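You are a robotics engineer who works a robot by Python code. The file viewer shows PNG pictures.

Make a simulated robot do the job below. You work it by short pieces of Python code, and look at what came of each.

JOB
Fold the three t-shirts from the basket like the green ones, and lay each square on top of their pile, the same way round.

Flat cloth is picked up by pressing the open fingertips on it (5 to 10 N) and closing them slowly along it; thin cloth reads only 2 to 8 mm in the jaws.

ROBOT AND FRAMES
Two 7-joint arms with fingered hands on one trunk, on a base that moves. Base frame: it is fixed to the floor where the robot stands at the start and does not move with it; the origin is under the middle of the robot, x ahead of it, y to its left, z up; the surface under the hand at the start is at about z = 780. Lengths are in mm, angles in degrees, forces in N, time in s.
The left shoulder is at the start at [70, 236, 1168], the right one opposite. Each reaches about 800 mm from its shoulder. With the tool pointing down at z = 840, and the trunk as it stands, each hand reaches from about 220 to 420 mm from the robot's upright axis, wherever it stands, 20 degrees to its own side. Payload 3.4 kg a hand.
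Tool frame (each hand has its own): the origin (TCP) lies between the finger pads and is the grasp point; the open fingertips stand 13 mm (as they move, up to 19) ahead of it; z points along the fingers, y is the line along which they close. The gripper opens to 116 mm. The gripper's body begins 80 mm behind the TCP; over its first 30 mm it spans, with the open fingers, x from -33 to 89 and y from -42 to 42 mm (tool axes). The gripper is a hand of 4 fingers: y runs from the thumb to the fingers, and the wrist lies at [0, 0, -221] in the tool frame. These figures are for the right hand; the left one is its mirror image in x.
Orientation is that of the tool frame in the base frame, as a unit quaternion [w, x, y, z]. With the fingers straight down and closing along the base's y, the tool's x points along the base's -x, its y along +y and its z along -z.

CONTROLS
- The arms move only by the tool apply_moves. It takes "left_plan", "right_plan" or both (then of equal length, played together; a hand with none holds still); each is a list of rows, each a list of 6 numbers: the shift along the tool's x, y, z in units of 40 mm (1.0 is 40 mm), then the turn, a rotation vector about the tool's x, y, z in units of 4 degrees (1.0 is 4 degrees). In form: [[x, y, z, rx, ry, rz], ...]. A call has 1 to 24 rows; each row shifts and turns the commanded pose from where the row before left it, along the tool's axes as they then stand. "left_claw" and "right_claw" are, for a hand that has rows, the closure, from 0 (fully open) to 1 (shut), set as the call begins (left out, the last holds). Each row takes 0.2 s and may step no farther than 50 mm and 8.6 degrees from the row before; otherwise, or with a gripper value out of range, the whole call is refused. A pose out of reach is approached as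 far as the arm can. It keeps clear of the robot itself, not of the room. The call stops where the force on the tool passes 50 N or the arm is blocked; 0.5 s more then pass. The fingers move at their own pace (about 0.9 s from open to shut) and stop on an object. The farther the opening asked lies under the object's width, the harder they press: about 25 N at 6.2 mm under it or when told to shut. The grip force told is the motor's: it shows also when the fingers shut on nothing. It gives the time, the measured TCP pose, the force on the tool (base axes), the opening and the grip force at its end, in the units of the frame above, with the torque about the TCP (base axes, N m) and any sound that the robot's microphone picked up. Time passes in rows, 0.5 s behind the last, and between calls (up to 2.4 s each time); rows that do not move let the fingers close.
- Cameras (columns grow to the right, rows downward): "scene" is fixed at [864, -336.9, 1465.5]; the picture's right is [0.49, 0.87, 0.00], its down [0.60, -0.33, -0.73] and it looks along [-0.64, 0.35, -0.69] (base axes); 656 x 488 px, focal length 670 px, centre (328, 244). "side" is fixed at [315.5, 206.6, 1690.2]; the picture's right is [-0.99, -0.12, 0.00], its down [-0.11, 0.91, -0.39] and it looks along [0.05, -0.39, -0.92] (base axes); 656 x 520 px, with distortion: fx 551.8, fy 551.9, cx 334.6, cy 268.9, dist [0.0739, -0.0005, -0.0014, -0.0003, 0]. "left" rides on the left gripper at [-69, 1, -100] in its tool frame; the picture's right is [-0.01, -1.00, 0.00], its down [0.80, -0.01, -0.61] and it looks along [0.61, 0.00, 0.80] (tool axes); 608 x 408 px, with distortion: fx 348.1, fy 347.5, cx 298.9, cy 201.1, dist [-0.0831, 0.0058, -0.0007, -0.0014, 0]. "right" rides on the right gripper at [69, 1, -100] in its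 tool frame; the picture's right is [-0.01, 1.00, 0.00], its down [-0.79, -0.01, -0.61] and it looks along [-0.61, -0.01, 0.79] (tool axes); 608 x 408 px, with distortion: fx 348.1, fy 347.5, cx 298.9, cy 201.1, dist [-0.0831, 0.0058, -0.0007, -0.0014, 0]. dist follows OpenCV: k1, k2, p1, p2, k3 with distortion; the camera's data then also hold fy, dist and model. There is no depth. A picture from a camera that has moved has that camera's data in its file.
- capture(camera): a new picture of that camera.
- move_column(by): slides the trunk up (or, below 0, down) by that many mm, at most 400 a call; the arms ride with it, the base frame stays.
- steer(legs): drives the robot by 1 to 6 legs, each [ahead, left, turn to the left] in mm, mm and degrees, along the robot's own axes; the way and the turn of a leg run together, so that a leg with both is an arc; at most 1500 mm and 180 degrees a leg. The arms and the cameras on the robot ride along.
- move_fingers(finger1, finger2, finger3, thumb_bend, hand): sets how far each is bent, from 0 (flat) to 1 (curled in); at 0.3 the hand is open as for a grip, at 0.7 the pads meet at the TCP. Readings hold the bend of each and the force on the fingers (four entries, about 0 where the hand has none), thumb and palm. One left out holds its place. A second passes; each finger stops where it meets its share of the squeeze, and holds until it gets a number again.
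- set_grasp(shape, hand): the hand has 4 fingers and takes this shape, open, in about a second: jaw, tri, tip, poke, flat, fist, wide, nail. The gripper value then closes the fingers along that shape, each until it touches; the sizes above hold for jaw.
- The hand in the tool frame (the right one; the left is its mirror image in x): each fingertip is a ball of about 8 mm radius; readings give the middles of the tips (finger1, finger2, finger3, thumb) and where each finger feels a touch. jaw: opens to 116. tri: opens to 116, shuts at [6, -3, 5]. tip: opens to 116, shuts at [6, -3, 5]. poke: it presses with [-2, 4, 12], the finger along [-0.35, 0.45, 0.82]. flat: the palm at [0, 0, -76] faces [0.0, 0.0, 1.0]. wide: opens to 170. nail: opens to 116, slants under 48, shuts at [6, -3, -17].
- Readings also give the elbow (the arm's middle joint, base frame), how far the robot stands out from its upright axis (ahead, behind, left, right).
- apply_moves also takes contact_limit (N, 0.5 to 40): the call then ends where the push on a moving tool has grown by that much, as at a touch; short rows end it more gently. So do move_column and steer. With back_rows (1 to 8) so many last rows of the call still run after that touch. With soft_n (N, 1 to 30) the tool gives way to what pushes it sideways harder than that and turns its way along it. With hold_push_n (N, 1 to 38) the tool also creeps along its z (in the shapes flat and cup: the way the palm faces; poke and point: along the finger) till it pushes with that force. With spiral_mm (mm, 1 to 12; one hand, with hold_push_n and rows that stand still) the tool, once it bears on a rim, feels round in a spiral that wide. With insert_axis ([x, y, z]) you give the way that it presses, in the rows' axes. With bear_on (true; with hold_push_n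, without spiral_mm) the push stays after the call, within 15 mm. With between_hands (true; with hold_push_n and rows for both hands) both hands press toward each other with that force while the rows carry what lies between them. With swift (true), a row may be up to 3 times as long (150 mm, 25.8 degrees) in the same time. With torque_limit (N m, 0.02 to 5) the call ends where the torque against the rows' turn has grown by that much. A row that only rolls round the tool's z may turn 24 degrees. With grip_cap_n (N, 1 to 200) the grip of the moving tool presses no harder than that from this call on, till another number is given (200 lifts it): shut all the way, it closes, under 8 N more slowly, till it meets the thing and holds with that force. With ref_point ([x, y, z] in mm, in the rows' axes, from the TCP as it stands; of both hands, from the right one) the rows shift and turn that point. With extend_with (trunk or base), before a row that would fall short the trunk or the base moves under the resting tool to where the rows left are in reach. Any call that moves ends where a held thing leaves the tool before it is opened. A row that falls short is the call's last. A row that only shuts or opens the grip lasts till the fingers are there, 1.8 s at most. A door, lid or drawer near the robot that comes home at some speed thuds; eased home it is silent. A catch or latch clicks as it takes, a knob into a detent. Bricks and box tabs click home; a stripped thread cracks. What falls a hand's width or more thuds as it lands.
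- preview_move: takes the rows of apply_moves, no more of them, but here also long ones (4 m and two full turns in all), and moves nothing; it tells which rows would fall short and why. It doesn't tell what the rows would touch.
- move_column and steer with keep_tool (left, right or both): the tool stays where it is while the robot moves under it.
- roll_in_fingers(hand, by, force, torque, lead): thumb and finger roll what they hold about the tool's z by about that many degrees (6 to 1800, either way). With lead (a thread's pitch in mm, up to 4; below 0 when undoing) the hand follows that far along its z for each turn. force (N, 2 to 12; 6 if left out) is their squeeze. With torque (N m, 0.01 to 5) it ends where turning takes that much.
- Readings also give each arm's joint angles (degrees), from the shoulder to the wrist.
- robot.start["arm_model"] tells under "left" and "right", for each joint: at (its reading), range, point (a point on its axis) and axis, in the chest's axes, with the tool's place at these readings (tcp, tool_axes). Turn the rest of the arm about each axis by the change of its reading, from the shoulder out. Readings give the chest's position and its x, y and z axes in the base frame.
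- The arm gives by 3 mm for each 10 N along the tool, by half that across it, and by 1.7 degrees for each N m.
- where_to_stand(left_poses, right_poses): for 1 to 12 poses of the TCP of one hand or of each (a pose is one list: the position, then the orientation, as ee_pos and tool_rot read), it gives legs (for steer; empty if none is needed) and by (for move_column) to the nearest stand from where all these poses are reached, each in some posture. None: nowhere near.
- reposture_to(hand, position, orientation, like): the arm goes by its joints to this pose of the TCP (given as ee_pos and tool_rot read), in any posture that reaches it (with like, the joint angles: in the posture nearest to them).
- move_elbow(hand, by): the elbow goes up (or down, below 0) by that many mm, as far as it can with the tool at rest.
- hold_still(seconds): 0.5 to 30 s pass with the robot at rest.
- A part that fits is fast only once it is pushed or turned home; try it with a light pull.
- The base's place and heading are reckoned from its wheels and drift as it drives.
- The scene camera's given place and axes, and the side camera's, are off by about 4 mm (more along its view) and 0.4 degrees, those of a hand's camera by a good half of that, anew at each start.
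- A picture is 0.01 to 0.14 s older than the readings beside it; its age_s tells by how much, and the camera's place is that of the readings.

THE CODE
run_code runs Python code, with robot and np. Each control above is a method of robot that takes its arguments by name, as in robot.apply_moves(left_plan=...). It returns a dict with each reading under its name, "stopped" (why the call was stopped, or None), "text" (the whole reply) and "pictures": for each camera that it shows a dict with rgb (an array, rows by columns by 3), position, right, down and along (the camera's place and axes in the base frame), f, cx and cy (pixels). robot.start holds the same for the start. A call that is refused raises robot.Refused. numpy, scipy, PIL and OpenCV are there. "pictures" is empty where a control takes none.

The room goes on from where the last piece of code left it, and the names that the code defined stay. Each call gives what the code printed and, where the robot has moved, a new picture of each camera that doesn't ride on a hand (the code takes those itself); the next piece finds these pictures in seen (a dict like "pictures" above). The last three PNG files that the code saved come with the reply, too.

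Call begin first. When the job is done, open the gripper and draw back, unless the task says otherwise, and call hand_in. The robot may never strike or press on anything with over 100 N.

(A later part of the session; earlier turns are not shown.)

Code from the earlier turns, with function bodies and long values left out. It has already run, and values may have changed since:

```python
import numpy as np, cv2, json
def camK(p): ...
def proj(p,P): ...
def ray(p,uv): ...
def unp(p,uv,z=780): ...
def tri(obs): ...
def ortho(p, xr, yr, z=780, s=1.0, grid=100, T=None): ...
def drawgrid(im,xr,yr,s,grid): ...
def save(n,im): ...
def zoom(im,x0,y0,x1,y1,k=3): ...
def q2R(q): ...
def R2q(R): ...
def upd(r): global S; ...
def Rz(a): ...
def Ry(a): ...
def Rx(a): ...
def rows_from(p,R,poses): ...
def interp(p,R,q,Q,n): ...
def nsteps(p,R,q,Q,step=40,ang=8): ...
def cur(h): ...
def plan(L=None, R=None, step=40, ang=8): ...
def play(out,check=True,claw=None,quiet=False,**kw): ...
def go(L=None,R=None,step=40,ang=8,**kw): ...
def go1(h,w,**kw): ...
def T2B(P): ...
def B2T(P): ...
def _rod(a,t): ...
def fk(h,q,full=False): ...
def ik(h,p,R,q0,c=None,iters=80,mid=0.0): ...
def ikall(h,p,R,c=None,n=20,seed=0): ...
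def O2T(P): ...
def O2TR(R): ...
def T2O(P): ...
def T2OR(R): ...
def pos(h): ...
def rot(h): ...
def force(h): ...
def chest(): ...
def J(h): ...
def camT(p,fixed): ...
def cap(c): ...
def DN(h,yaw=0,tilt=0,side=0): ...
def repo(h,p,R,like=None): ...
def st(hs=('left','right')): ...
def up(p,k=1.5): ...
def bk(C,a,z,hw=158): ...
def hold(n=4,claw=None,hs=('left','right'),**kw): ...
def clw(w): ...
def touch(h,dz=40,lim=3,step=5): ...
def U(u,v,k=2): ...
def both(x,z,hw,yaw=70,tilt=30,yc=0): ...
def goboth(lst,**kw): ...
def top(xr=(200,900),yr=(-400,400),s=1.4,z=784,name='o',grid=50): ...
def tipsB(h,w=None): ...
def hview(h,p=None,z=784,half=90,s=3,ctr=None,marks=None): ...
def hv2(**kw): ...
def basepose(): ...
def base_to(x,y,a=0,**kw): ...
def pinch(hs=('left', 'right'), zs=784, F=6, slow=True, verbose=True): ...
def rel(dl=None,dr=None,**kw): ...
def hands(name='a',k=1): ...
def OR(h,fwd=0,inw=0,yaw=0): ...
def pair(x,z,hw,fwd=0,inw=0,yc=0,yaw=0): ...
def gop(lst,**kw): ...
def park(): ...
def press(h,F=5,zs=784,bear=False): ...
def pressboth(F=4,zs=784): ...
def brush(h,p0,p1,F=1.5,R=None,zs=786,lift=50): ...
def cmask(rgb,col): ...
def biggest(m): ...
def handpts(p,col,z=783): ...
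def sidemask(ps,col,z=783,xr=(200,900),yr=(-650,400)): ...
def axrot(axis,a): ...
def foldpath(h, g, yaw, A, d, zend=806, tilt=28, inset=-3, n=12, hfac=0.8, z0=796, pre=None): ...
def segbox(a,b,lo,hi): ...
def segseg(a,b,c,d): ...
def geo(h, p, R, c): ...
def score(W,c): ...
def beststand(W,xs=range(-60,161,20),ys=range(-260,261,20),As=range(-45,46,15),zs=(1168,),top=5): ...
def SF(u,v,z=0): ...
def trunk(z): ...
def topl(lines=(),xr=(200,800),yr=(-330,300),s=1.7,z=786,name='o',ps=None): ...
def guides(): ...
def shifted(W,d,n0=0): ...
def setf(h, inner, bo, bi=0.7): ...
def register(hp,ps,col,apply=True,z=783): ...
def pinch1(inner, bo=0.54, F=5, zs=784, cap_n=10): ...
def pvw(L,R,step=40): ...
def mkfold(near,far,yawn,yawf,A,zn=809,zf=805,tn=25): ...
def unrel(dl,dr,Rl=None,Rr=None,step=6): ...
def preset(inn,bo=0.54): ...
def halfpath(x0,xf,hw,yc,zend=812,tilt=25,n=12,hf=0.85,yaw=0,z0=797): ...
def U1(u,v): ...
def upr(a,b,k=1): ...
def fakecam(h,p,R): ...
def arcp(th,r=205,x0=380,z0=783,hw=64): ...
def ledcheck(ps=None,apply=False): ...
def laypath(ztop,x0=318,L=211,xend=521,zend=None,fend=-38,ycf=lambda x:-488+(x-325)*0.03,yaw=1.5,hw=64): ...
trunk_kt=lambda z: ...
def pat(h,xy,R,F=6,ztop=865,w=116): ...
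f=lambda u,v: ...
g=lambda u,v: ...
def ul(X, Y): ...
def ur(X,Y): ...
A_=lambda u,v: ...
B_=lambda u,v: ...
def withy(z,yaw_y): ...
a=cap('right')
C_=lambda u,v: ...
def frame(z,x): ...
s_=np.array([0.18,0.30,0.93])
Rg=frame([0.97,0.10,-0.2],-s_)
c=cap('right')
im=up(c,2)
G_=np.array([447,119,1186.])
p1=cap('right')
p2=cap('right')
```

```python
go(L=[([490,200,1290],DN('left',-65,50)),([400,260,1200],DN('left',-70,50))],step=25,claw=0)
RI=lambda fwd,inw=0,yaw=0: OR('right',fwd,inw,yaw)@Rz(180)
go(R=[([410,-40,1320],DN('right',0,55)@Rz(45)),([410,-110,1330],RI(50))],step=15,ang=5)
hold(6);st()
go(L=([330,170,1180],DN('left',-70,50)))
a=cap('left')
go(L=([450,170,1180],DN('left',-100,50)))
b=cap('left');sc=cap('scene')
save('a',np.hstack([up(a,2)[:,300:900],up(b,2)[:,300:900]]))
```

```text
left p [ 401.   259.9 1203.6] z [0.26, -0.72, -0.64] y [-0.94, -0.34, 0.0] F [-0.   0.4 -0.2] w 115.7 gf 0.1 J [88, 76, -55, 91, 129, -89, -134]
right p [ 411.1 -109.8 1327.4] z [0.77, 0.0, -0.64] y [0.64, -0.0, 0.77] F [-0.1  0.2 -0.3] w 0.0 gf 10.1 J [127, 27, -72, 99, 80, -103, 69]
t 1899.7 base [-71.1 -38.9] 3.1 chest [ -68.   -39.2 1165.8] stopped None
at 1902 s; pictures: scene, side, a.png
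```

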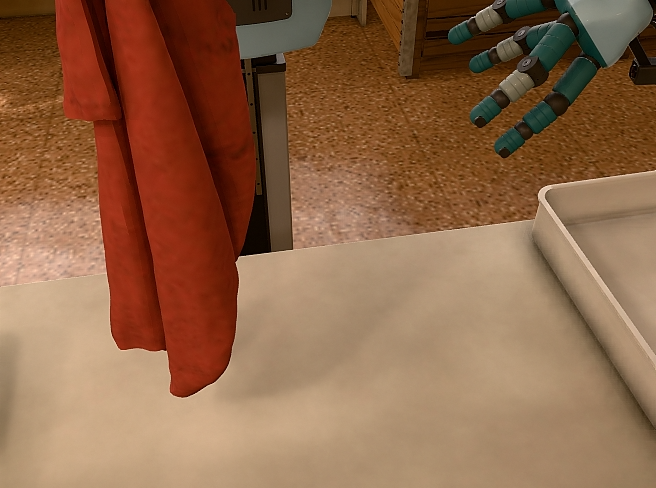

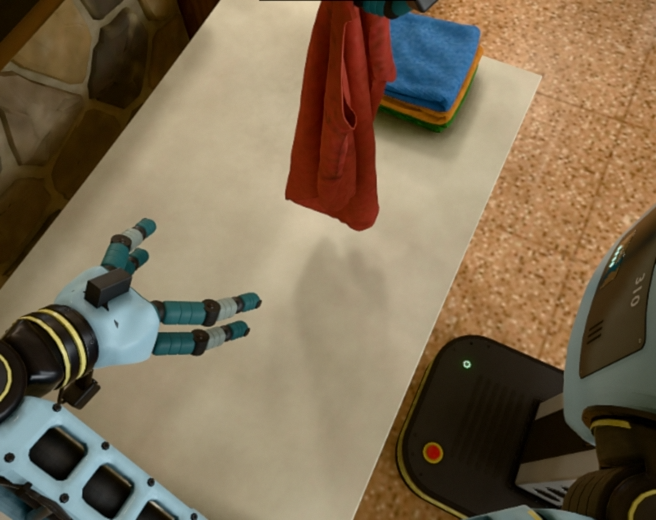

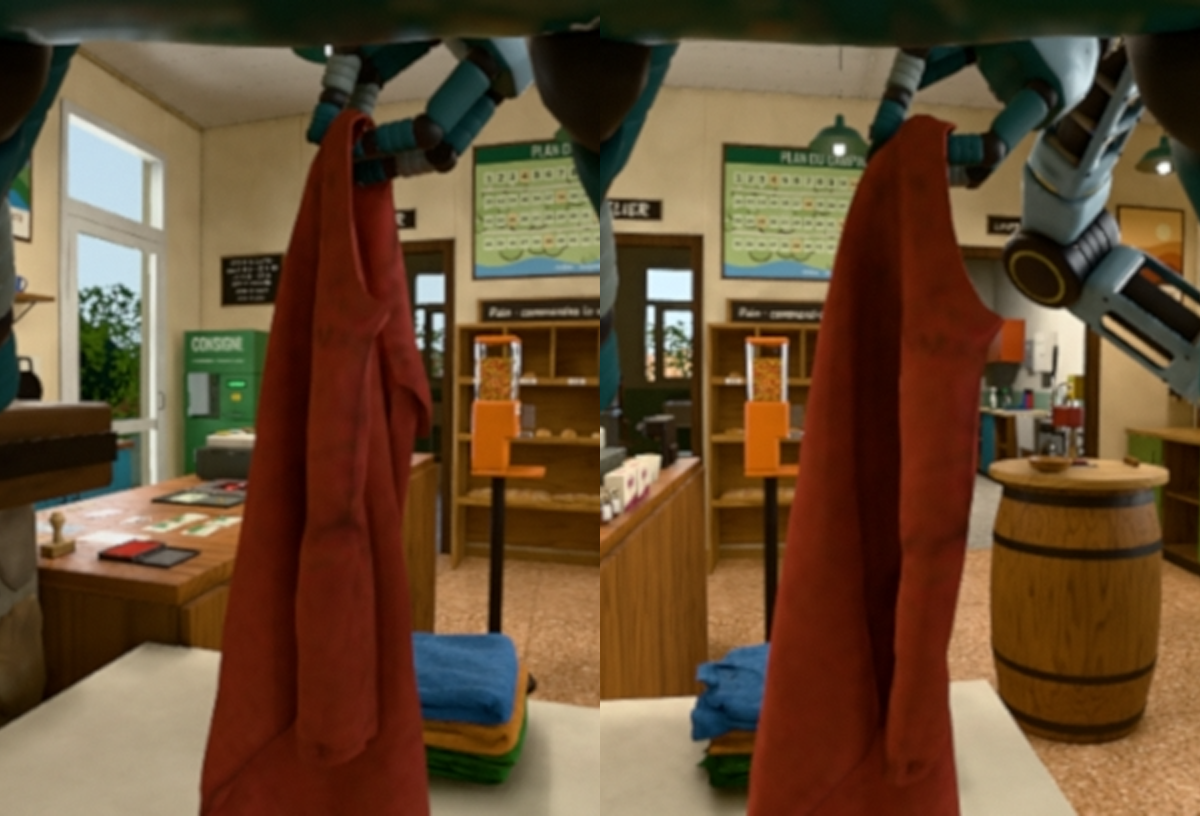

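```python
ps=cap('side')
for n,p,q in (('tip',(390,310),(1003,322)),('seam mid',(366,420),(977,435)),('sh pt',(352,522),(966,536)),('left edge',(305,545),(900,560)),('left edge up',(315,335),(903,347)),('cuff',(330,760),(915,778))):
    print(n,tri([A_(*p),B_(*q)]))
print(tri([A_(390,310),B_(1003,322),(ps,(355,127))]))
save('b',zoom(ps['rgb'],270,0,420,240,4))
```

```text
tip (array([ 369.6,  -41.3, 1223.9]), [0.6, 0.6])
seam mid (array([ 381.7,  -43. , 1169.5]), [0.7, 0.7])
sh pt (array([ 387.4,  -40. , 1119.7]), [0.4, 0.4])
left edge (array([ 417.8,  -54.8, 1103.6]), [1.0, 1.0])
left edge up (array([ 415.8,  -62.4, 1213. ]), [0.6, 0.6])
cuff (array([407.1, -66.7, 979.3]), [0.5, 0.5])
(array([ 369.1,  -37. , 1223.2]), [0.6, 1.9, 1.4])
at 1903 s; pictures: b.png
```

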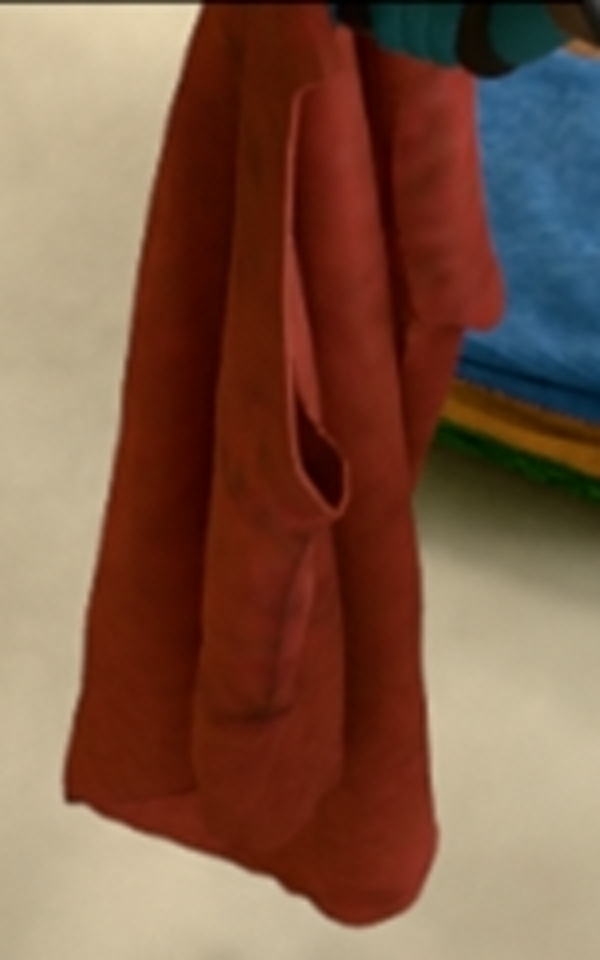

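```python
Rl=frame([np.cos(np.radians(-35)),np.sin(np.radians(-35)),0.1],[-0.17,0,0.98]);Gl=np.array([391,-48,1163.])
go(L=[([370,130,1170],DN('left',-60,70)),(Gl-Rl[:,2]*60,Rl)],step=20,claw=clw(56),contact_limit=8)
hold(3,hs=['left']);st()
c=cap('left');im=up(c,2)
for P in (Gl,[381.7,-43,1169.5],[387,-40,1120],[369.4,-40,1224]):
    u=np.array([607.5,407.5])*2-2*proj(c,P);cv2.circle(im,(int(u[0]),int(u[1])),6,(0,255,0),1)
save('a',im)
```

```text
PREVIEW: ['left hand would fall short: row 9, 10, 11, 12, 13, 14 (row 9: joint 4 at its end (1 is at the shoulder); short by 7.0 mm and 2.0 degrees; the last pose is in reach with the trunk moved by 150.0 mm; with extend_with the robot looks for a place from which the rows are in reach)']
Traceback (most recent call last):
  File "code198", line 2, in <module>
    go(L=[([370,130,1170],DN('left',-60,70)),(Gl-Rl[:,2]*60,Rl)],step=20,claw=clw(56),contact_limit=8)
    ~~^^^^^^^^^^^^^^^^^^^^^^^^^^^^^^^^^^^^^^^^^^^^^^^^^^^^^^^^^^^^^^^^^^^^^^^^^^^^^^^^^^^^^^^^^^^^^^^^
RuntimeError: would fall short
at 1903 s; pictures: scene, side
```

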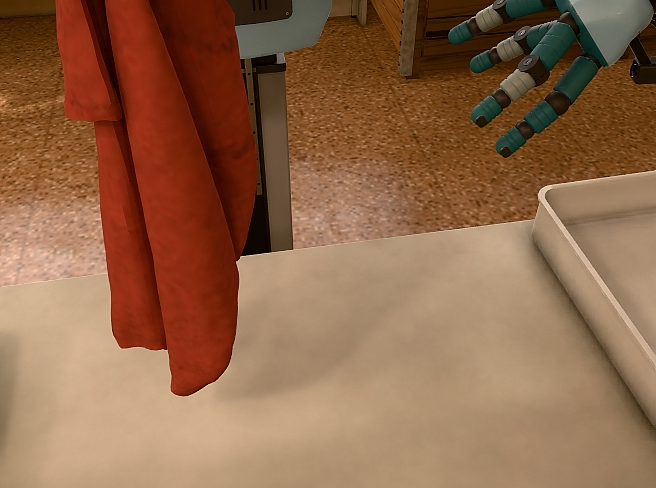

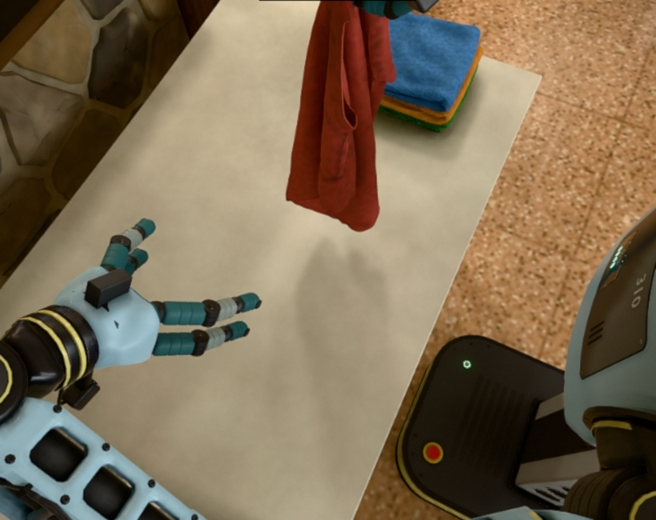

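```python
p0=pos('right');rel(None,[90,0,0],step=10);hold(6,hs=['right']);dd=pos('right')-p0
Gl=np.array([391,-48,1163.])+dd
go(L=[([440,130,1170],DN('left',-60,70)),(Gl-Rl[:,2]*60,Rl)],step=20,claw=clw(56),contact_limit=8)
hold(3,hs=['left']);st()
c=cap('left');im=up(c,2)
for P in (Gl-dd,[381.7,-43,1169.5],[387,-40,1120],[369.4,-40,1224]):
    u=np.array([607.5,407.5])*2-2*proj(c,P+dd);cv2.circle(im,(int(u[0]),int(u[1])),6,(0,255,0),1)
save('a',im)
```

```text
left p [ 430.9  -14.4 1156.7] z [0.82, -0.57, 0.1] y [-0.56, -0.82, -0.1] F [ 0.3  0.3 -1.8] w 56.9 gf 0.0 J [41, 46, -50, 138, -5, -42, -34]
right p [ 499.6 -111.4 1328.7] z [0.77, 0.0, -0.64] y [0.64, -0.0, 0.77] F [-0.8  0.5 -1.6] w 0.0 gf 10.6 J [122, 22, -76, 82, 72, -95, 58]
t 1916.4 base [-71.1 -38.9] 3.1 chest [ -66.8  -41.1 1171.1] stopped None
at 1916 s; pictures: scene, side, a.png
```

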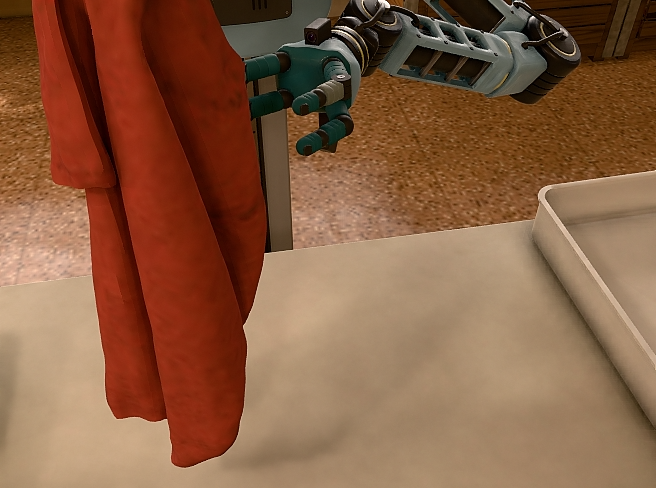

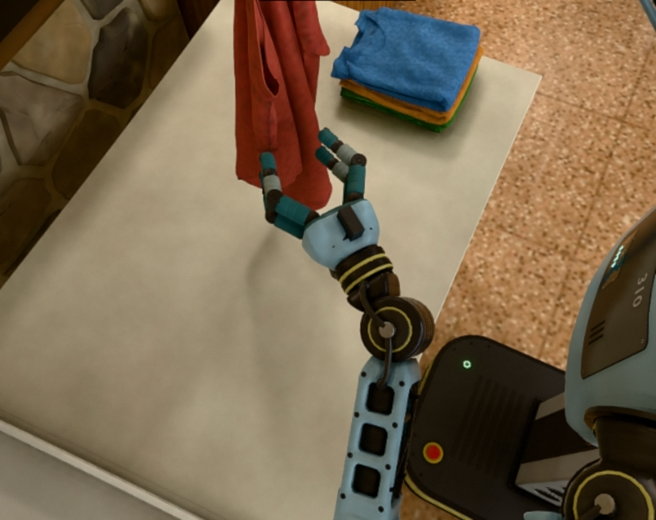

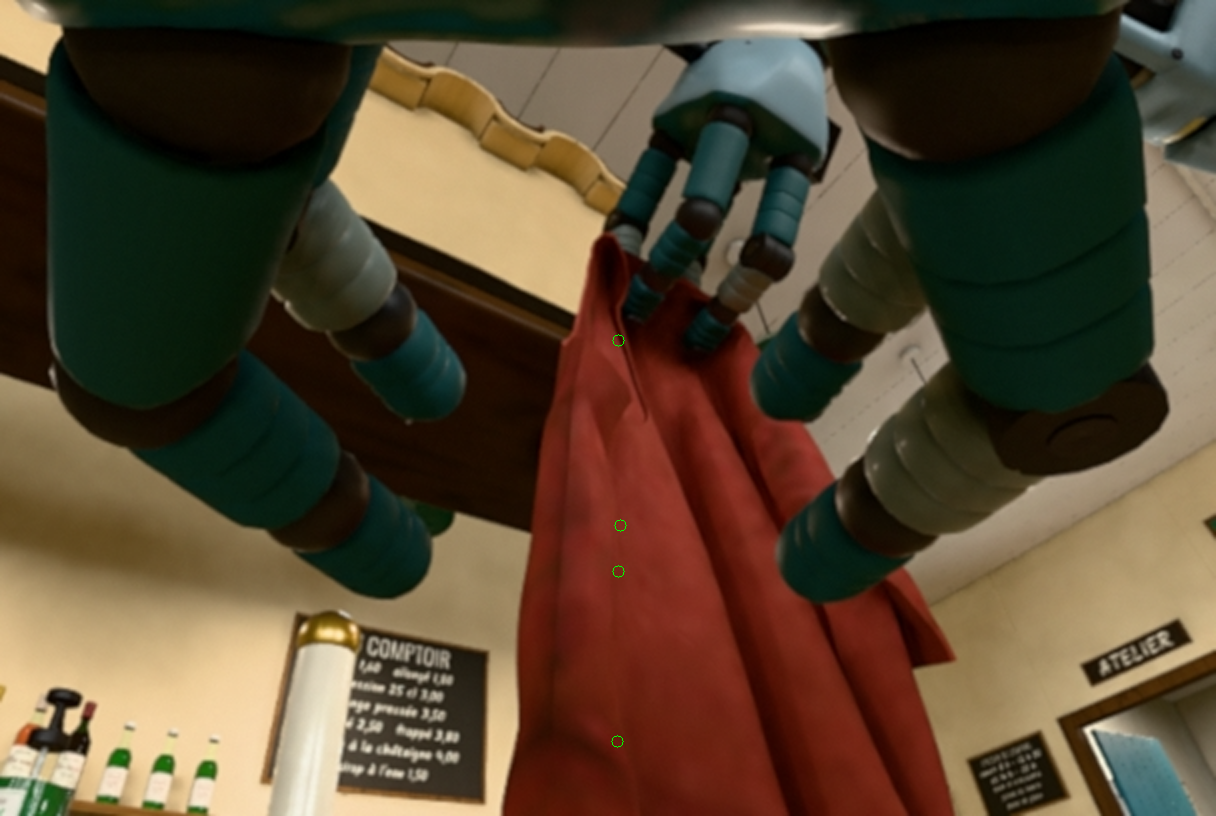

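```python
G2=Gl-Rl[:,1]*10
go(L=(G2-Rl[:,2]*35,Rl),step=8,claw=clw(44))
p0=cap('left')
go(L=(G2-Rl[:,2]*2,Rl),step=8,contact_limit=4)
hold(2,hs=['left'])
p1=cap('left')
hold(10,1.0,hs=['left'],grip_cap_n=10);hold(3,hs=['left'])
p2=cap('left');st()
save('a',np.hstack([up(p,1.3)[:,170:620] for p in (p0,p1,p2)]))
```

```text
left p [ 482.2  -41.9 1167.7] z [0.82, -0.57, 0.1] y [-0.56, -0.82, -0.1] F [ 0.   0.2 -0.2] w 0.1 gf 10.8 J [50, 37, -53, 125, 0, -40, -37]
right p [ 499.6 -111.5 1328.7] z [0.77, 0.0, -0.64] y [0.64, -0.0, 0.77] F [ 0.3  0.1 -0.4] w 0.0 gf 10.0 J [123, 21, -75, 81, 72, -95, 57]
t 1924.0 base [-71.1 -38.9] 3.1 chest [ -66.9  -41.  1164.2] stopped None
at 1924 s; pictures: scene, side, a.png
```

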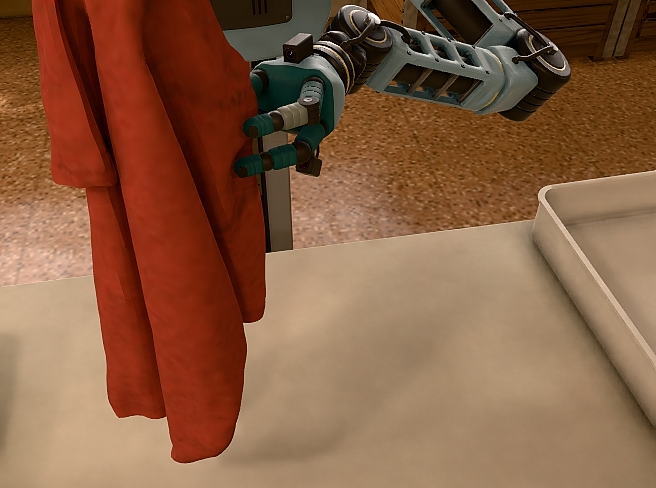

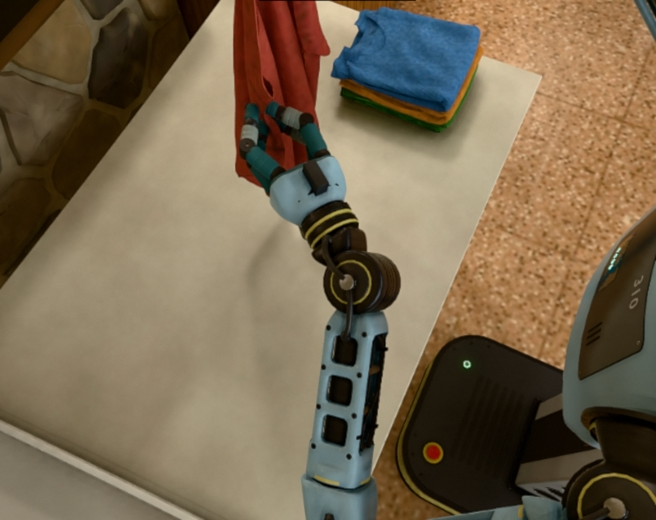

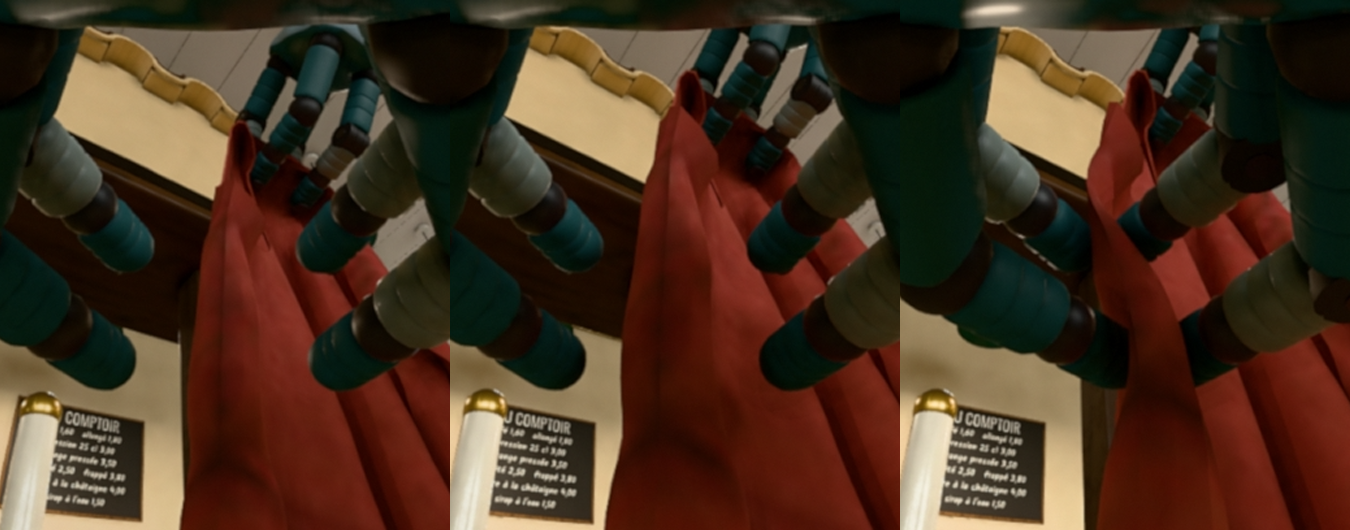

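```python
Rf=OR('left',50)
W=interp(pos('left'),rot('left'),[500,95,1328],Rf,4)
W=[(W[0][0]+[0,18,-5],W[0][1]),(W[1][0]+[0,25,-12],W[1][1]),(W[2][0]+[0,18,-10],W[2][1]),W[3]]
print([round(float(np.linalg.norm(w[0]-pos('right')))) for w in W])
go(L=W,step=12,ang=5,contact_limit=6)
hold(5);st()
```

```text
[176, 188, 197, 206]
STOPPED stopped in row 21 (left hand): the force on the tool changed by as much as was asked; the commanded pose now lies on the row's line, as far along as the tool got
left p [ 498.2   94.4 1324.5] z [0.77, -0.02, -0.64] y [-0.64, -0.02, -0.77] F [-0.1 -5.6 -0.5] w 0.1 gf 10.1 J [118, 32, -69, 88, 71, -96, -127]
right p [ 498.6 -106.7 1328.7] z [0.77, 0.02, -0.64] y [0.64, -0.0, 0.77] F [ 0.2  5.2 -0.8] w 0.0 gf 9.9 J [122, 21, -75, 81, 73, -95, 57]
t 1935.0 base [-71.1 -38.9] 3.1 chest [ -66.7  -40.8 1164.7] stopped None
at 1935 s; pictures: scene, side
```

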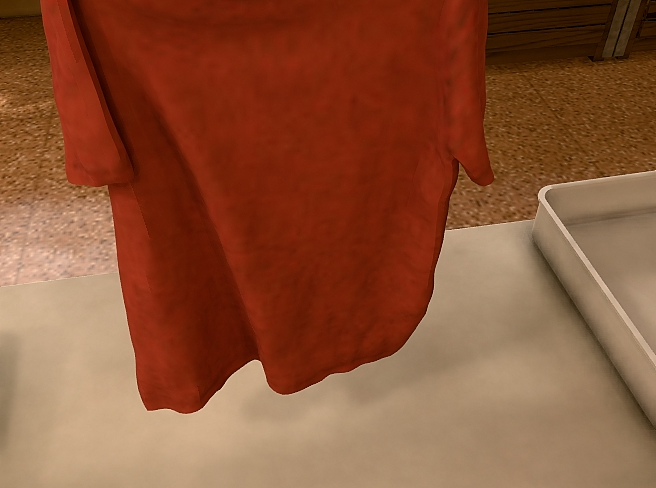

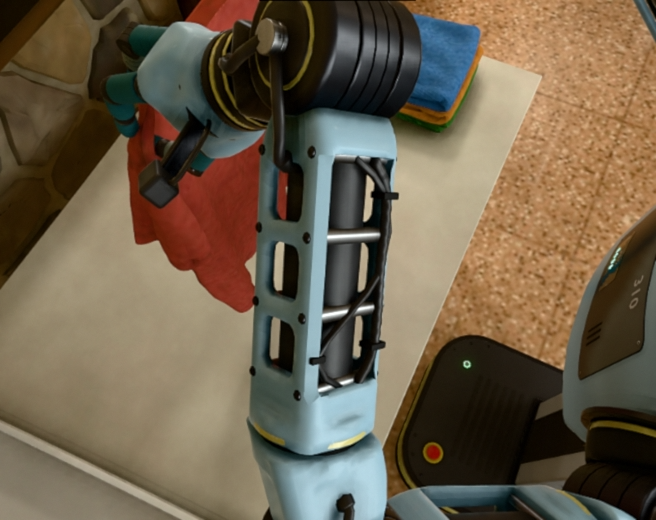

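```python
def pairI(x,z,hw,fwd=0,inw=0,yc=0,yaw=0):
    l,r=pair(x,z,hw,fwd,inw,yc,yaw);return l,(r[0],r[1]@Rz(180))
def gopI(lst,**kw):
    W=[pairI(*a) for a in lst];return go(L=[w[0] for w in W],R=[w[1] for w in W],**kw)
yc=-45
gopI([(500,1326,98,50,0,-8),(510,1320,98,50,0,-40)],step=10,contact_limit=8)
print(force('left'),force('right'))
base_to(160,-45,0)
hold(5)
gopI([(765,1290,98,50,0,yc),(760,1245,98,46,0,yc),(720,1200,98,42,0,yc),(650,1135,98,36,0,yc)],step=15,contact_limit=8)
st()
```

```text
[ 0.3 -4.5 -0.3] [-1.5  4.4 -0.1]
left p [ 649.5   53.6 1135.7] z [0.59, 0.0, -0.81] y [-0.81, 0.0, -0.59] F [ 0.2 -3.7 -0.4] w 0.1 gf 9.9 J [103, 38, -74, 118, 74, -99, -104]
right p [ 649.9 -142.8 1135.3] z [0.59, 0.0, -0.81] y [0.81, -0.0, 0.59] F [-1.   4.3  0.2] w 0.0 gf 10.4 J [107, 39, -78, 119, 76, -96, 78]
t 1950.8 base [166.4 -53.4] 3.1 chest [ 170.5  -47.9 1162.9] stopped None
at 1951 s; pictures: scene, side
```

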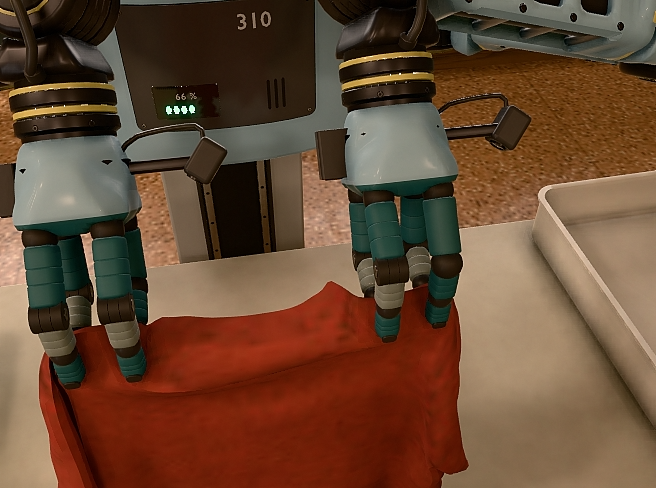

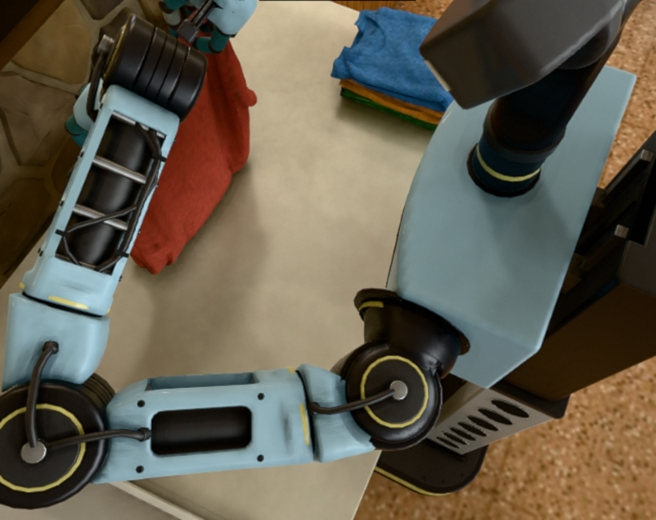

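```python
gopI([(640,1125,93,35,0,yc)],step=8)
print(force('left'),force('right'))
base_to(40,-45,0,keep_tool='both')
gopI([(560,1040,93,25,0,yc),(470,955,93,15,0,yc)],step=15,contact_limit=8)
base_to(-100,-45,0,keep_tool='both')
gopI([(380,870,93,5,0,yc),(320,828,93,0,0,yc),(280,812,93,-5,0,yc)],step=15,contact_limit=8)
st();top(xr=(200,900),yr=(-400,300),s=1.4)
```

```text
[-0.1 -1.2 -0.6] [ 0.4  1.6 -0.7]
left p [279.1  45.8 811.7] z [-0.08, -0.0, -1.0] y [-1.0, -0.0, 0.08] F [ 0.7 -1.7 -0.5] w 0.1 gf 10.3 J [70, 36, -92, 111, 74, -84, -105]
right p [ 280.3 -138.7  811.1] z [-0.08, 0.01, -1.0] y [1.0, 0.0, -0.08] F [0.4 2.1 1.2] w 0.0 gf 10.2 J [74, 37, -97, 112, 77, -81, 76]
t 1979.9 base [-94.8 -50. ] 3.2 chest [ -91.9  -47.4 1161.6] stopped None
at 1980 s; pictures: scene, side, o.png
```

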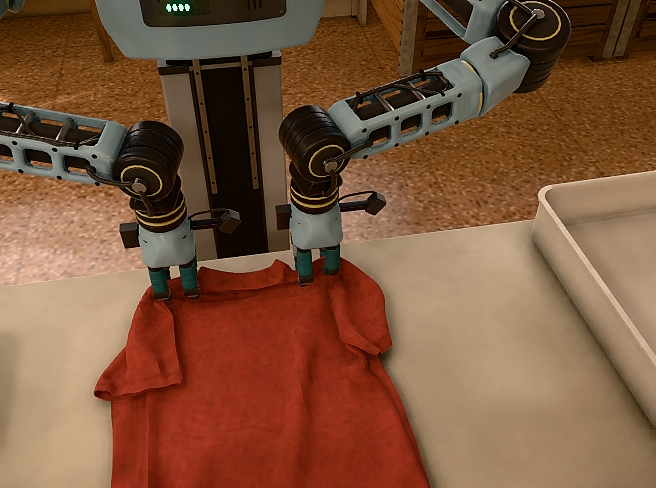

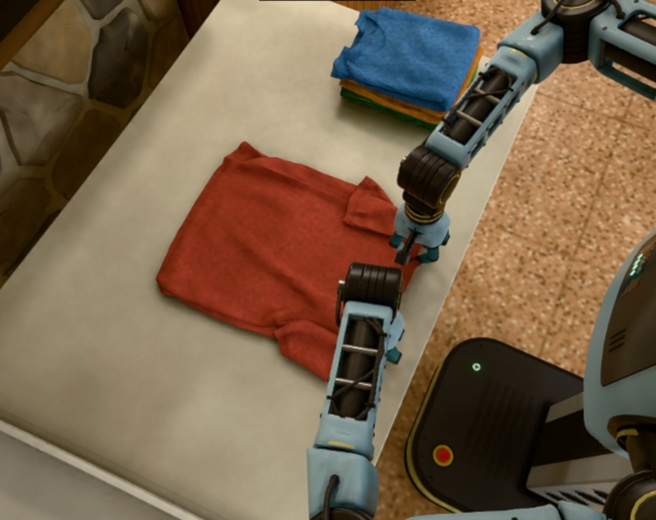

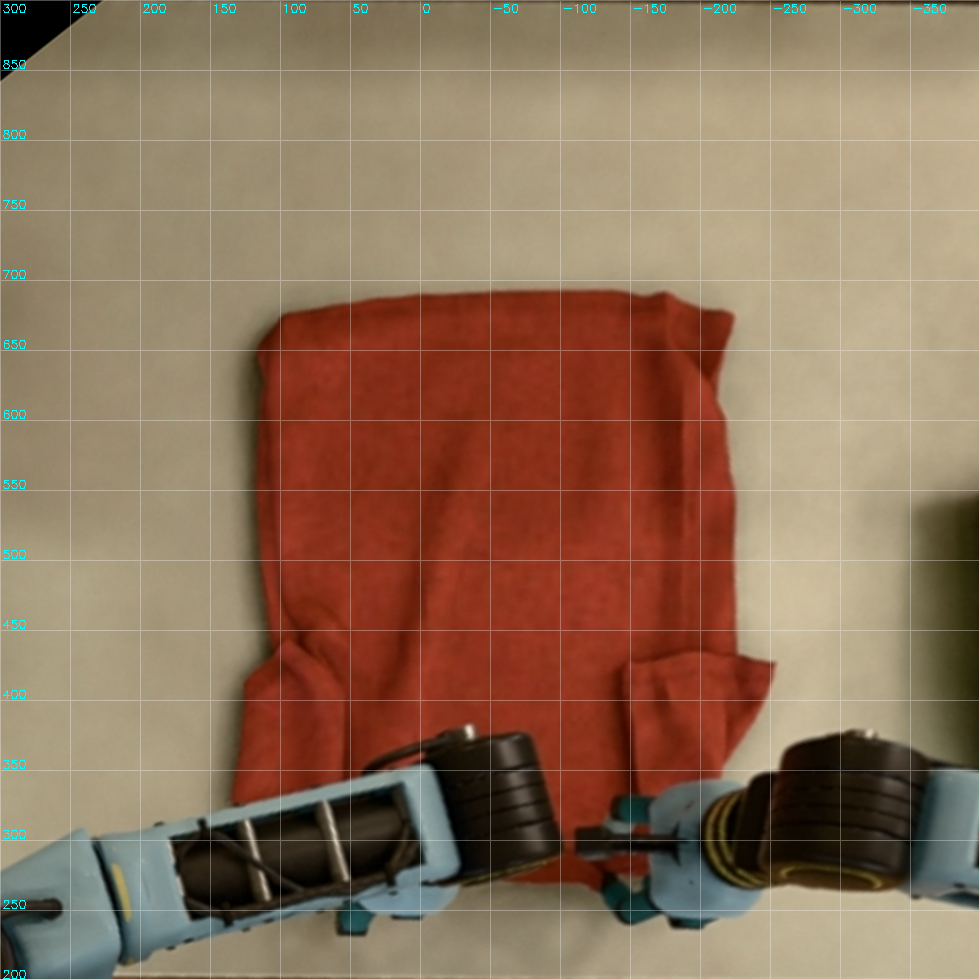

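```python
gopI([(288,806,93,-5,0,yc)],step=8)
setf('left','f',0.58);setf('right','t',0.58)
unrel([-62,6,2],[-62,-6,2],step=6)
for i in range(2): rel([0,0,30],[0,0,30],step=12,quiet=True)
go(L=([270,200,950],OR('left')),R=([270,-260,950],DN('right',0)),claw=0)
park()
ps=top(xr=(200,800),yr=(-350,280),s=1.7)
```

```text
stopped in row 4 (left hand): the held thing left the tool; the commanded pose is now the measured one
stopped in row 9 (right hand): the held thing left the tool; the commanded pose is now the measured one
at 2000 s; pictures: scene, side, o.png
```

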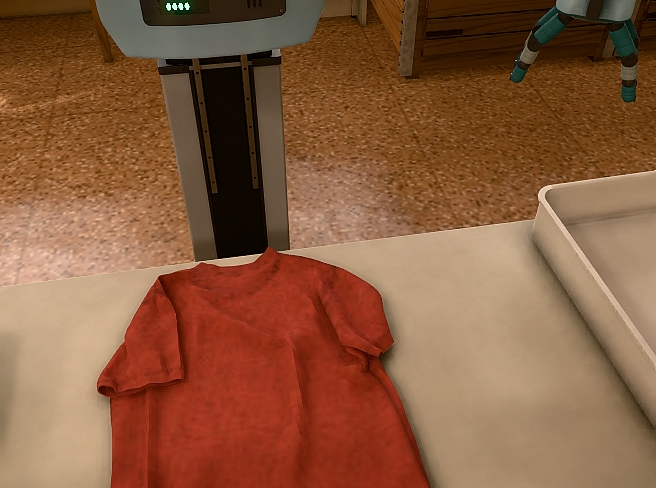

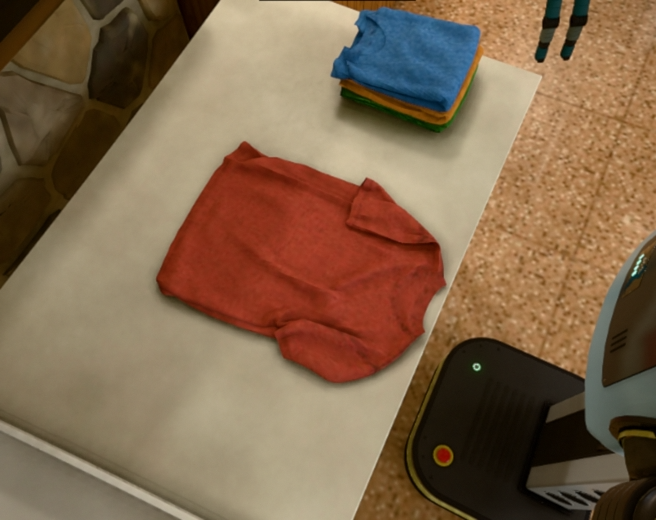

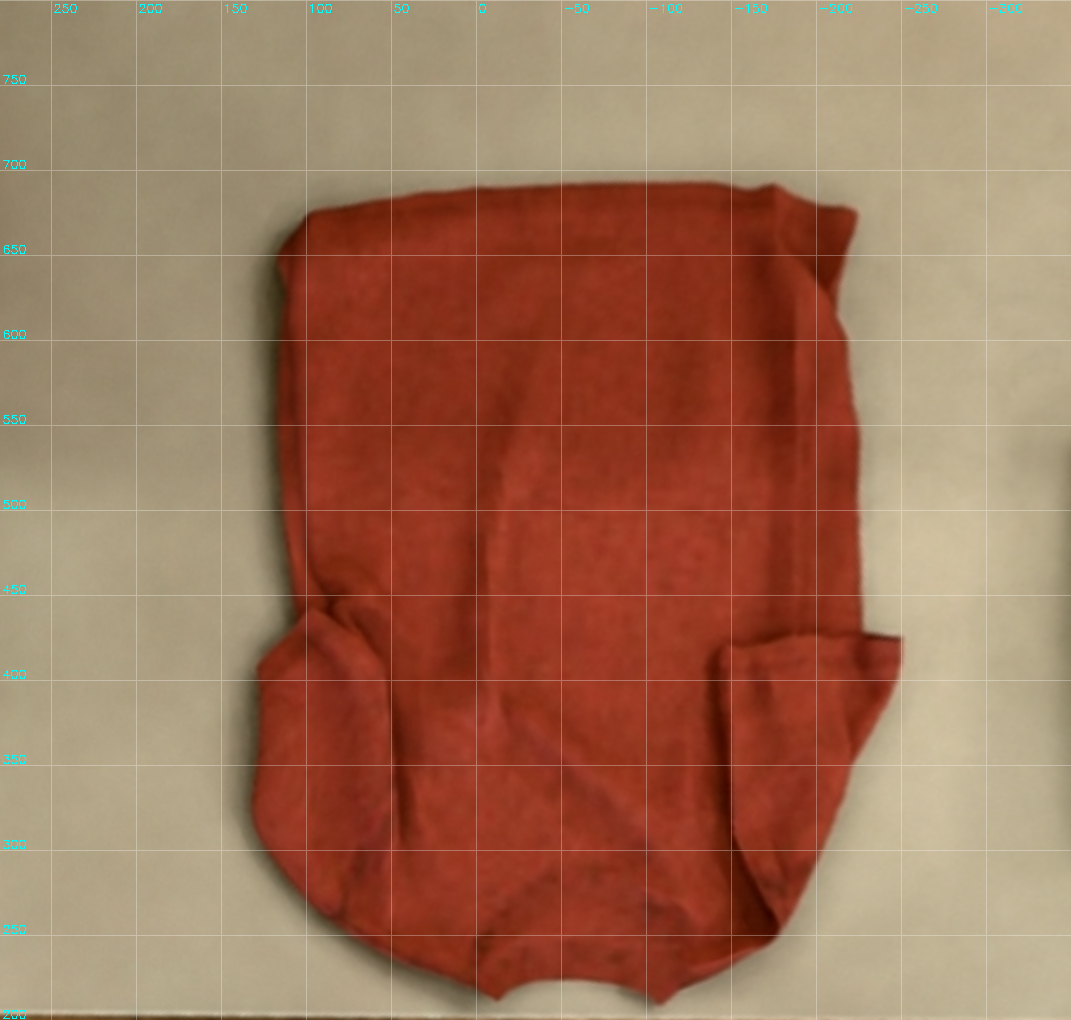

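```python
base_to(-10,-50,0)
gop([(370,890,185,0,0,-50)],claw=0)
a,b=cap('left'),cap('right')
save('h',np.hstack([hview('left',a,half=110,s=3,ctr=(360,80),marks=[],z=790),hview('right',b,half=110,s=3,ctr=(350,-180),marks=[],z=790)]))
save('b',np.vstack([up(a,1.6),up(b,1.6)]))
sc=cap('scene');save('a',np.hstack([zoom(sc['rgb'],80,240,220,420,4),zoom(sc['rgb'],290,230,430,410,4)]))
```

```text
at 2004 s; pictures: scene, side, h.png, b.png, a.png
```

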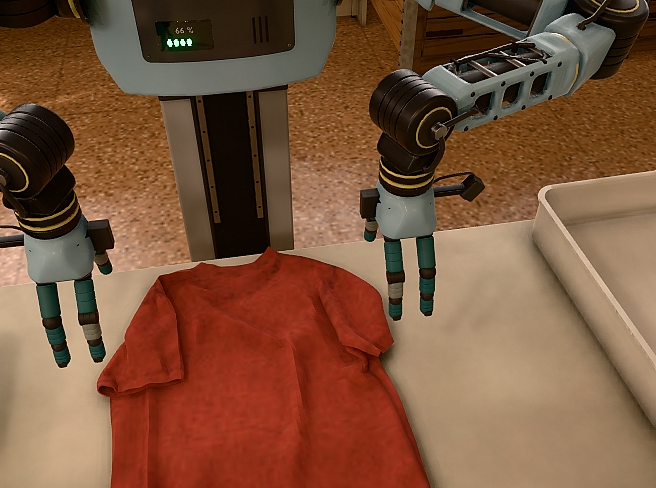

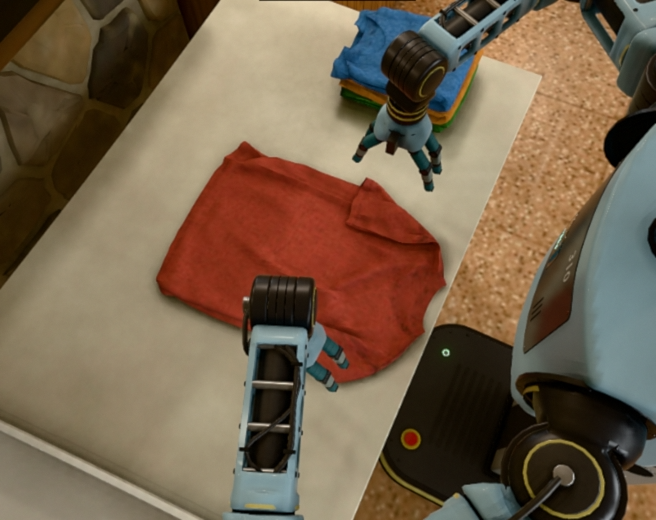

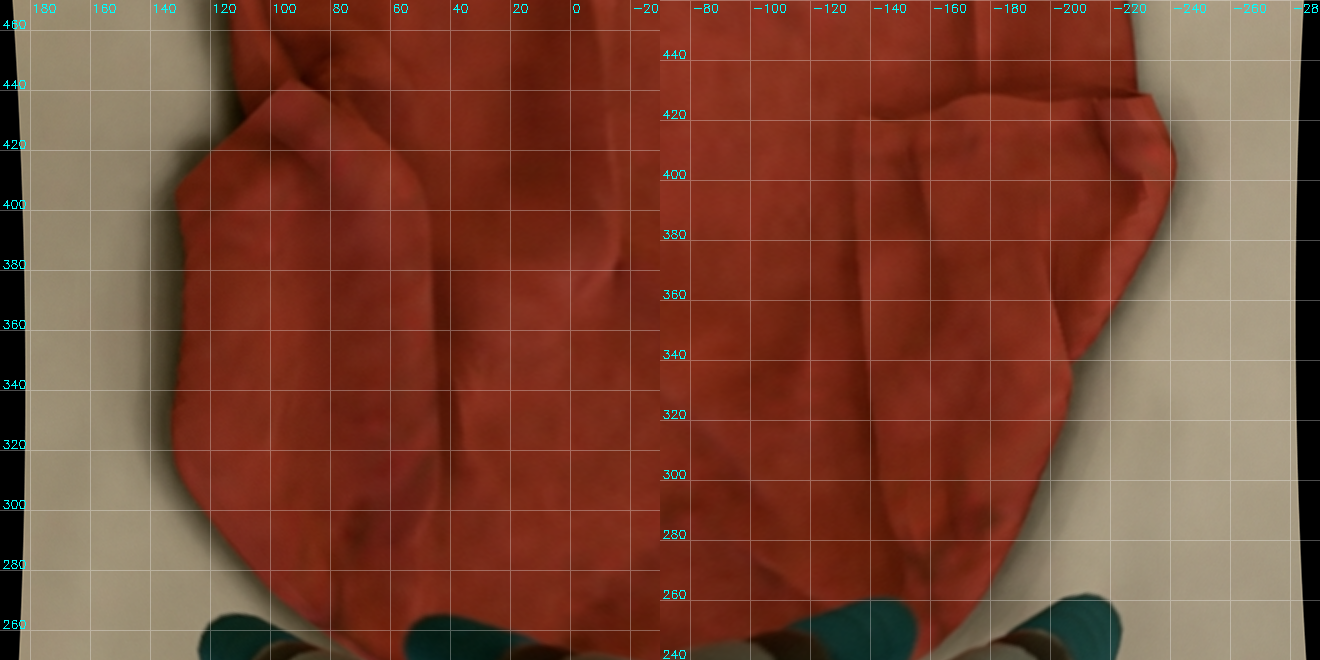

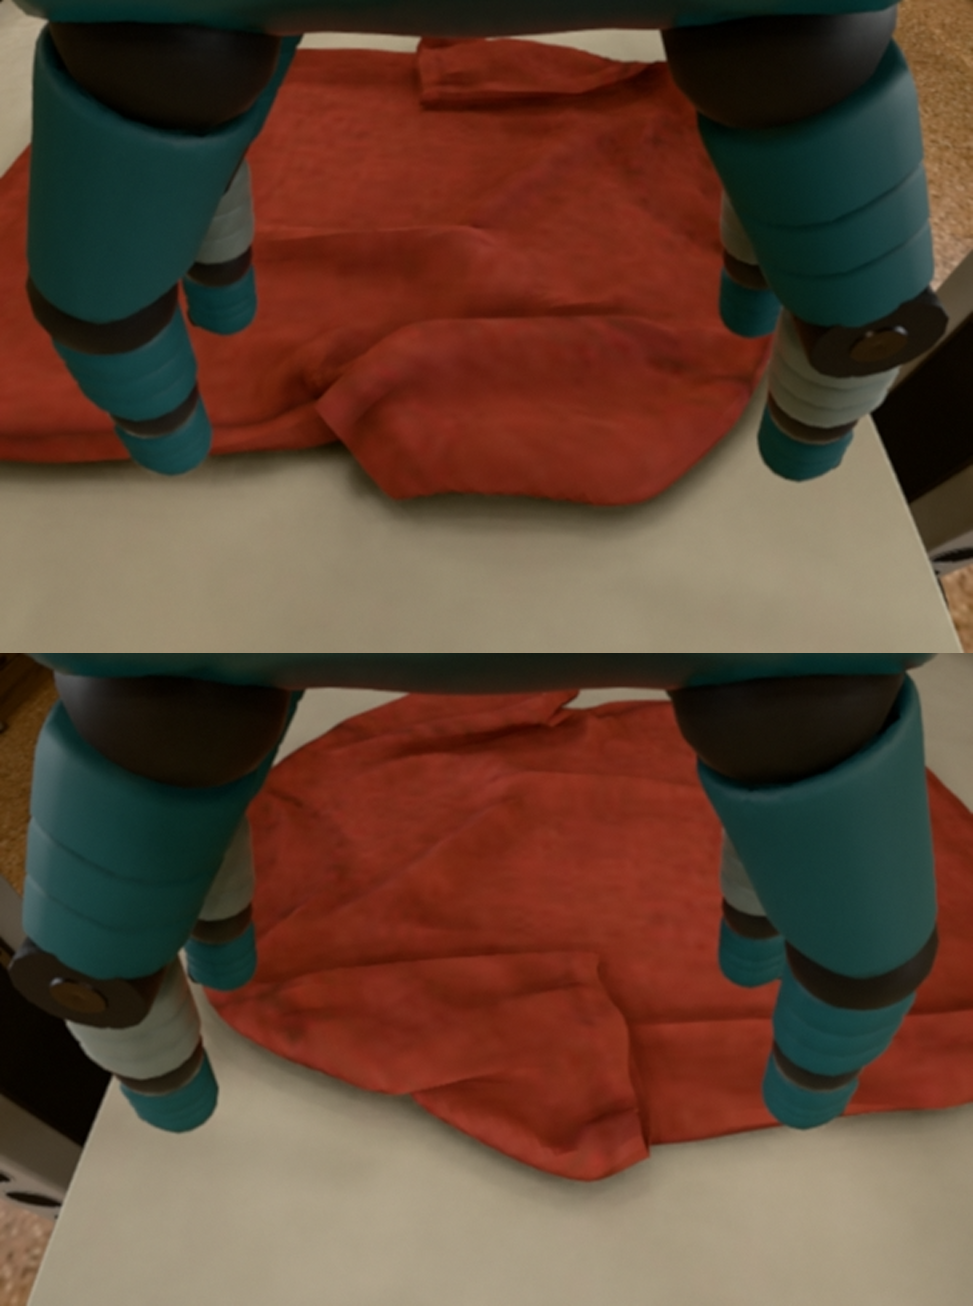

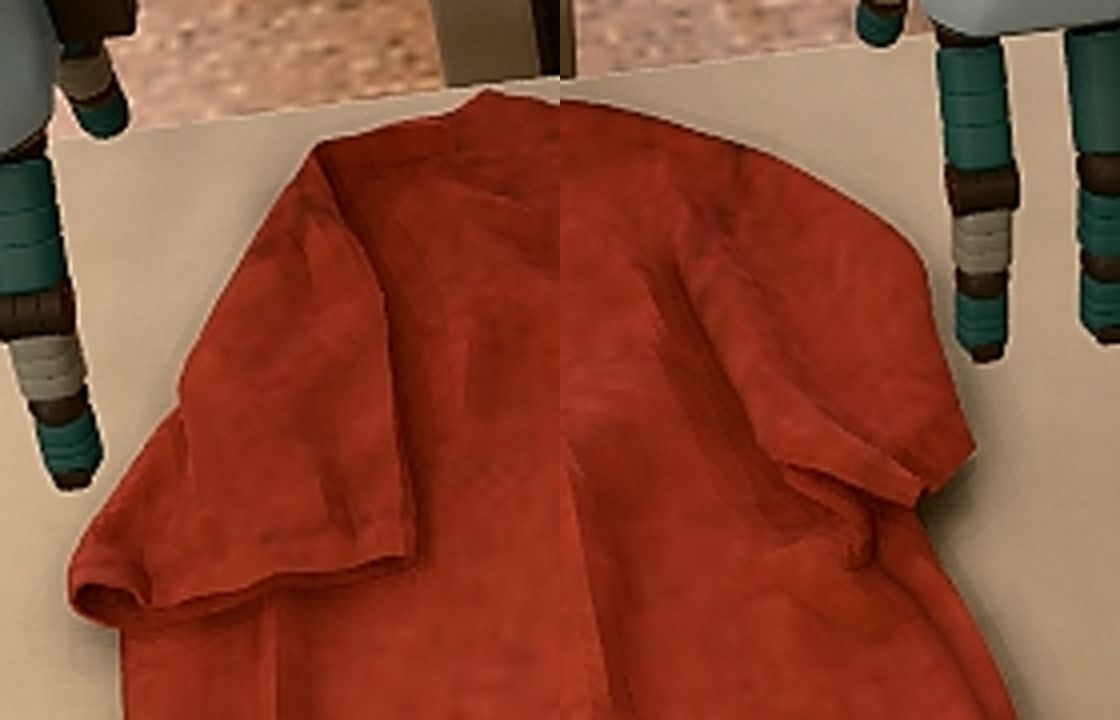

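```python
go(L=([390,15,860],OR('left',0,12)),R=([385,-135,870],DN('right',0)),claw={'right':1.0,'left':clw(70)})
press('left',8,bear=True)
print(pos('left'),force('left'))
print(brush('right',(385,-122),(335,-315),F=1.0,R=DN('right',0)))
p1=cap('right');save('a',up(p1,1))
```

```text
[388.9  14.  797.6] [0.5 2.3 7.8]
(np.float64(803.5), np.float64(797.3))
at 2021 s; pictures: scene, side, a.png
```

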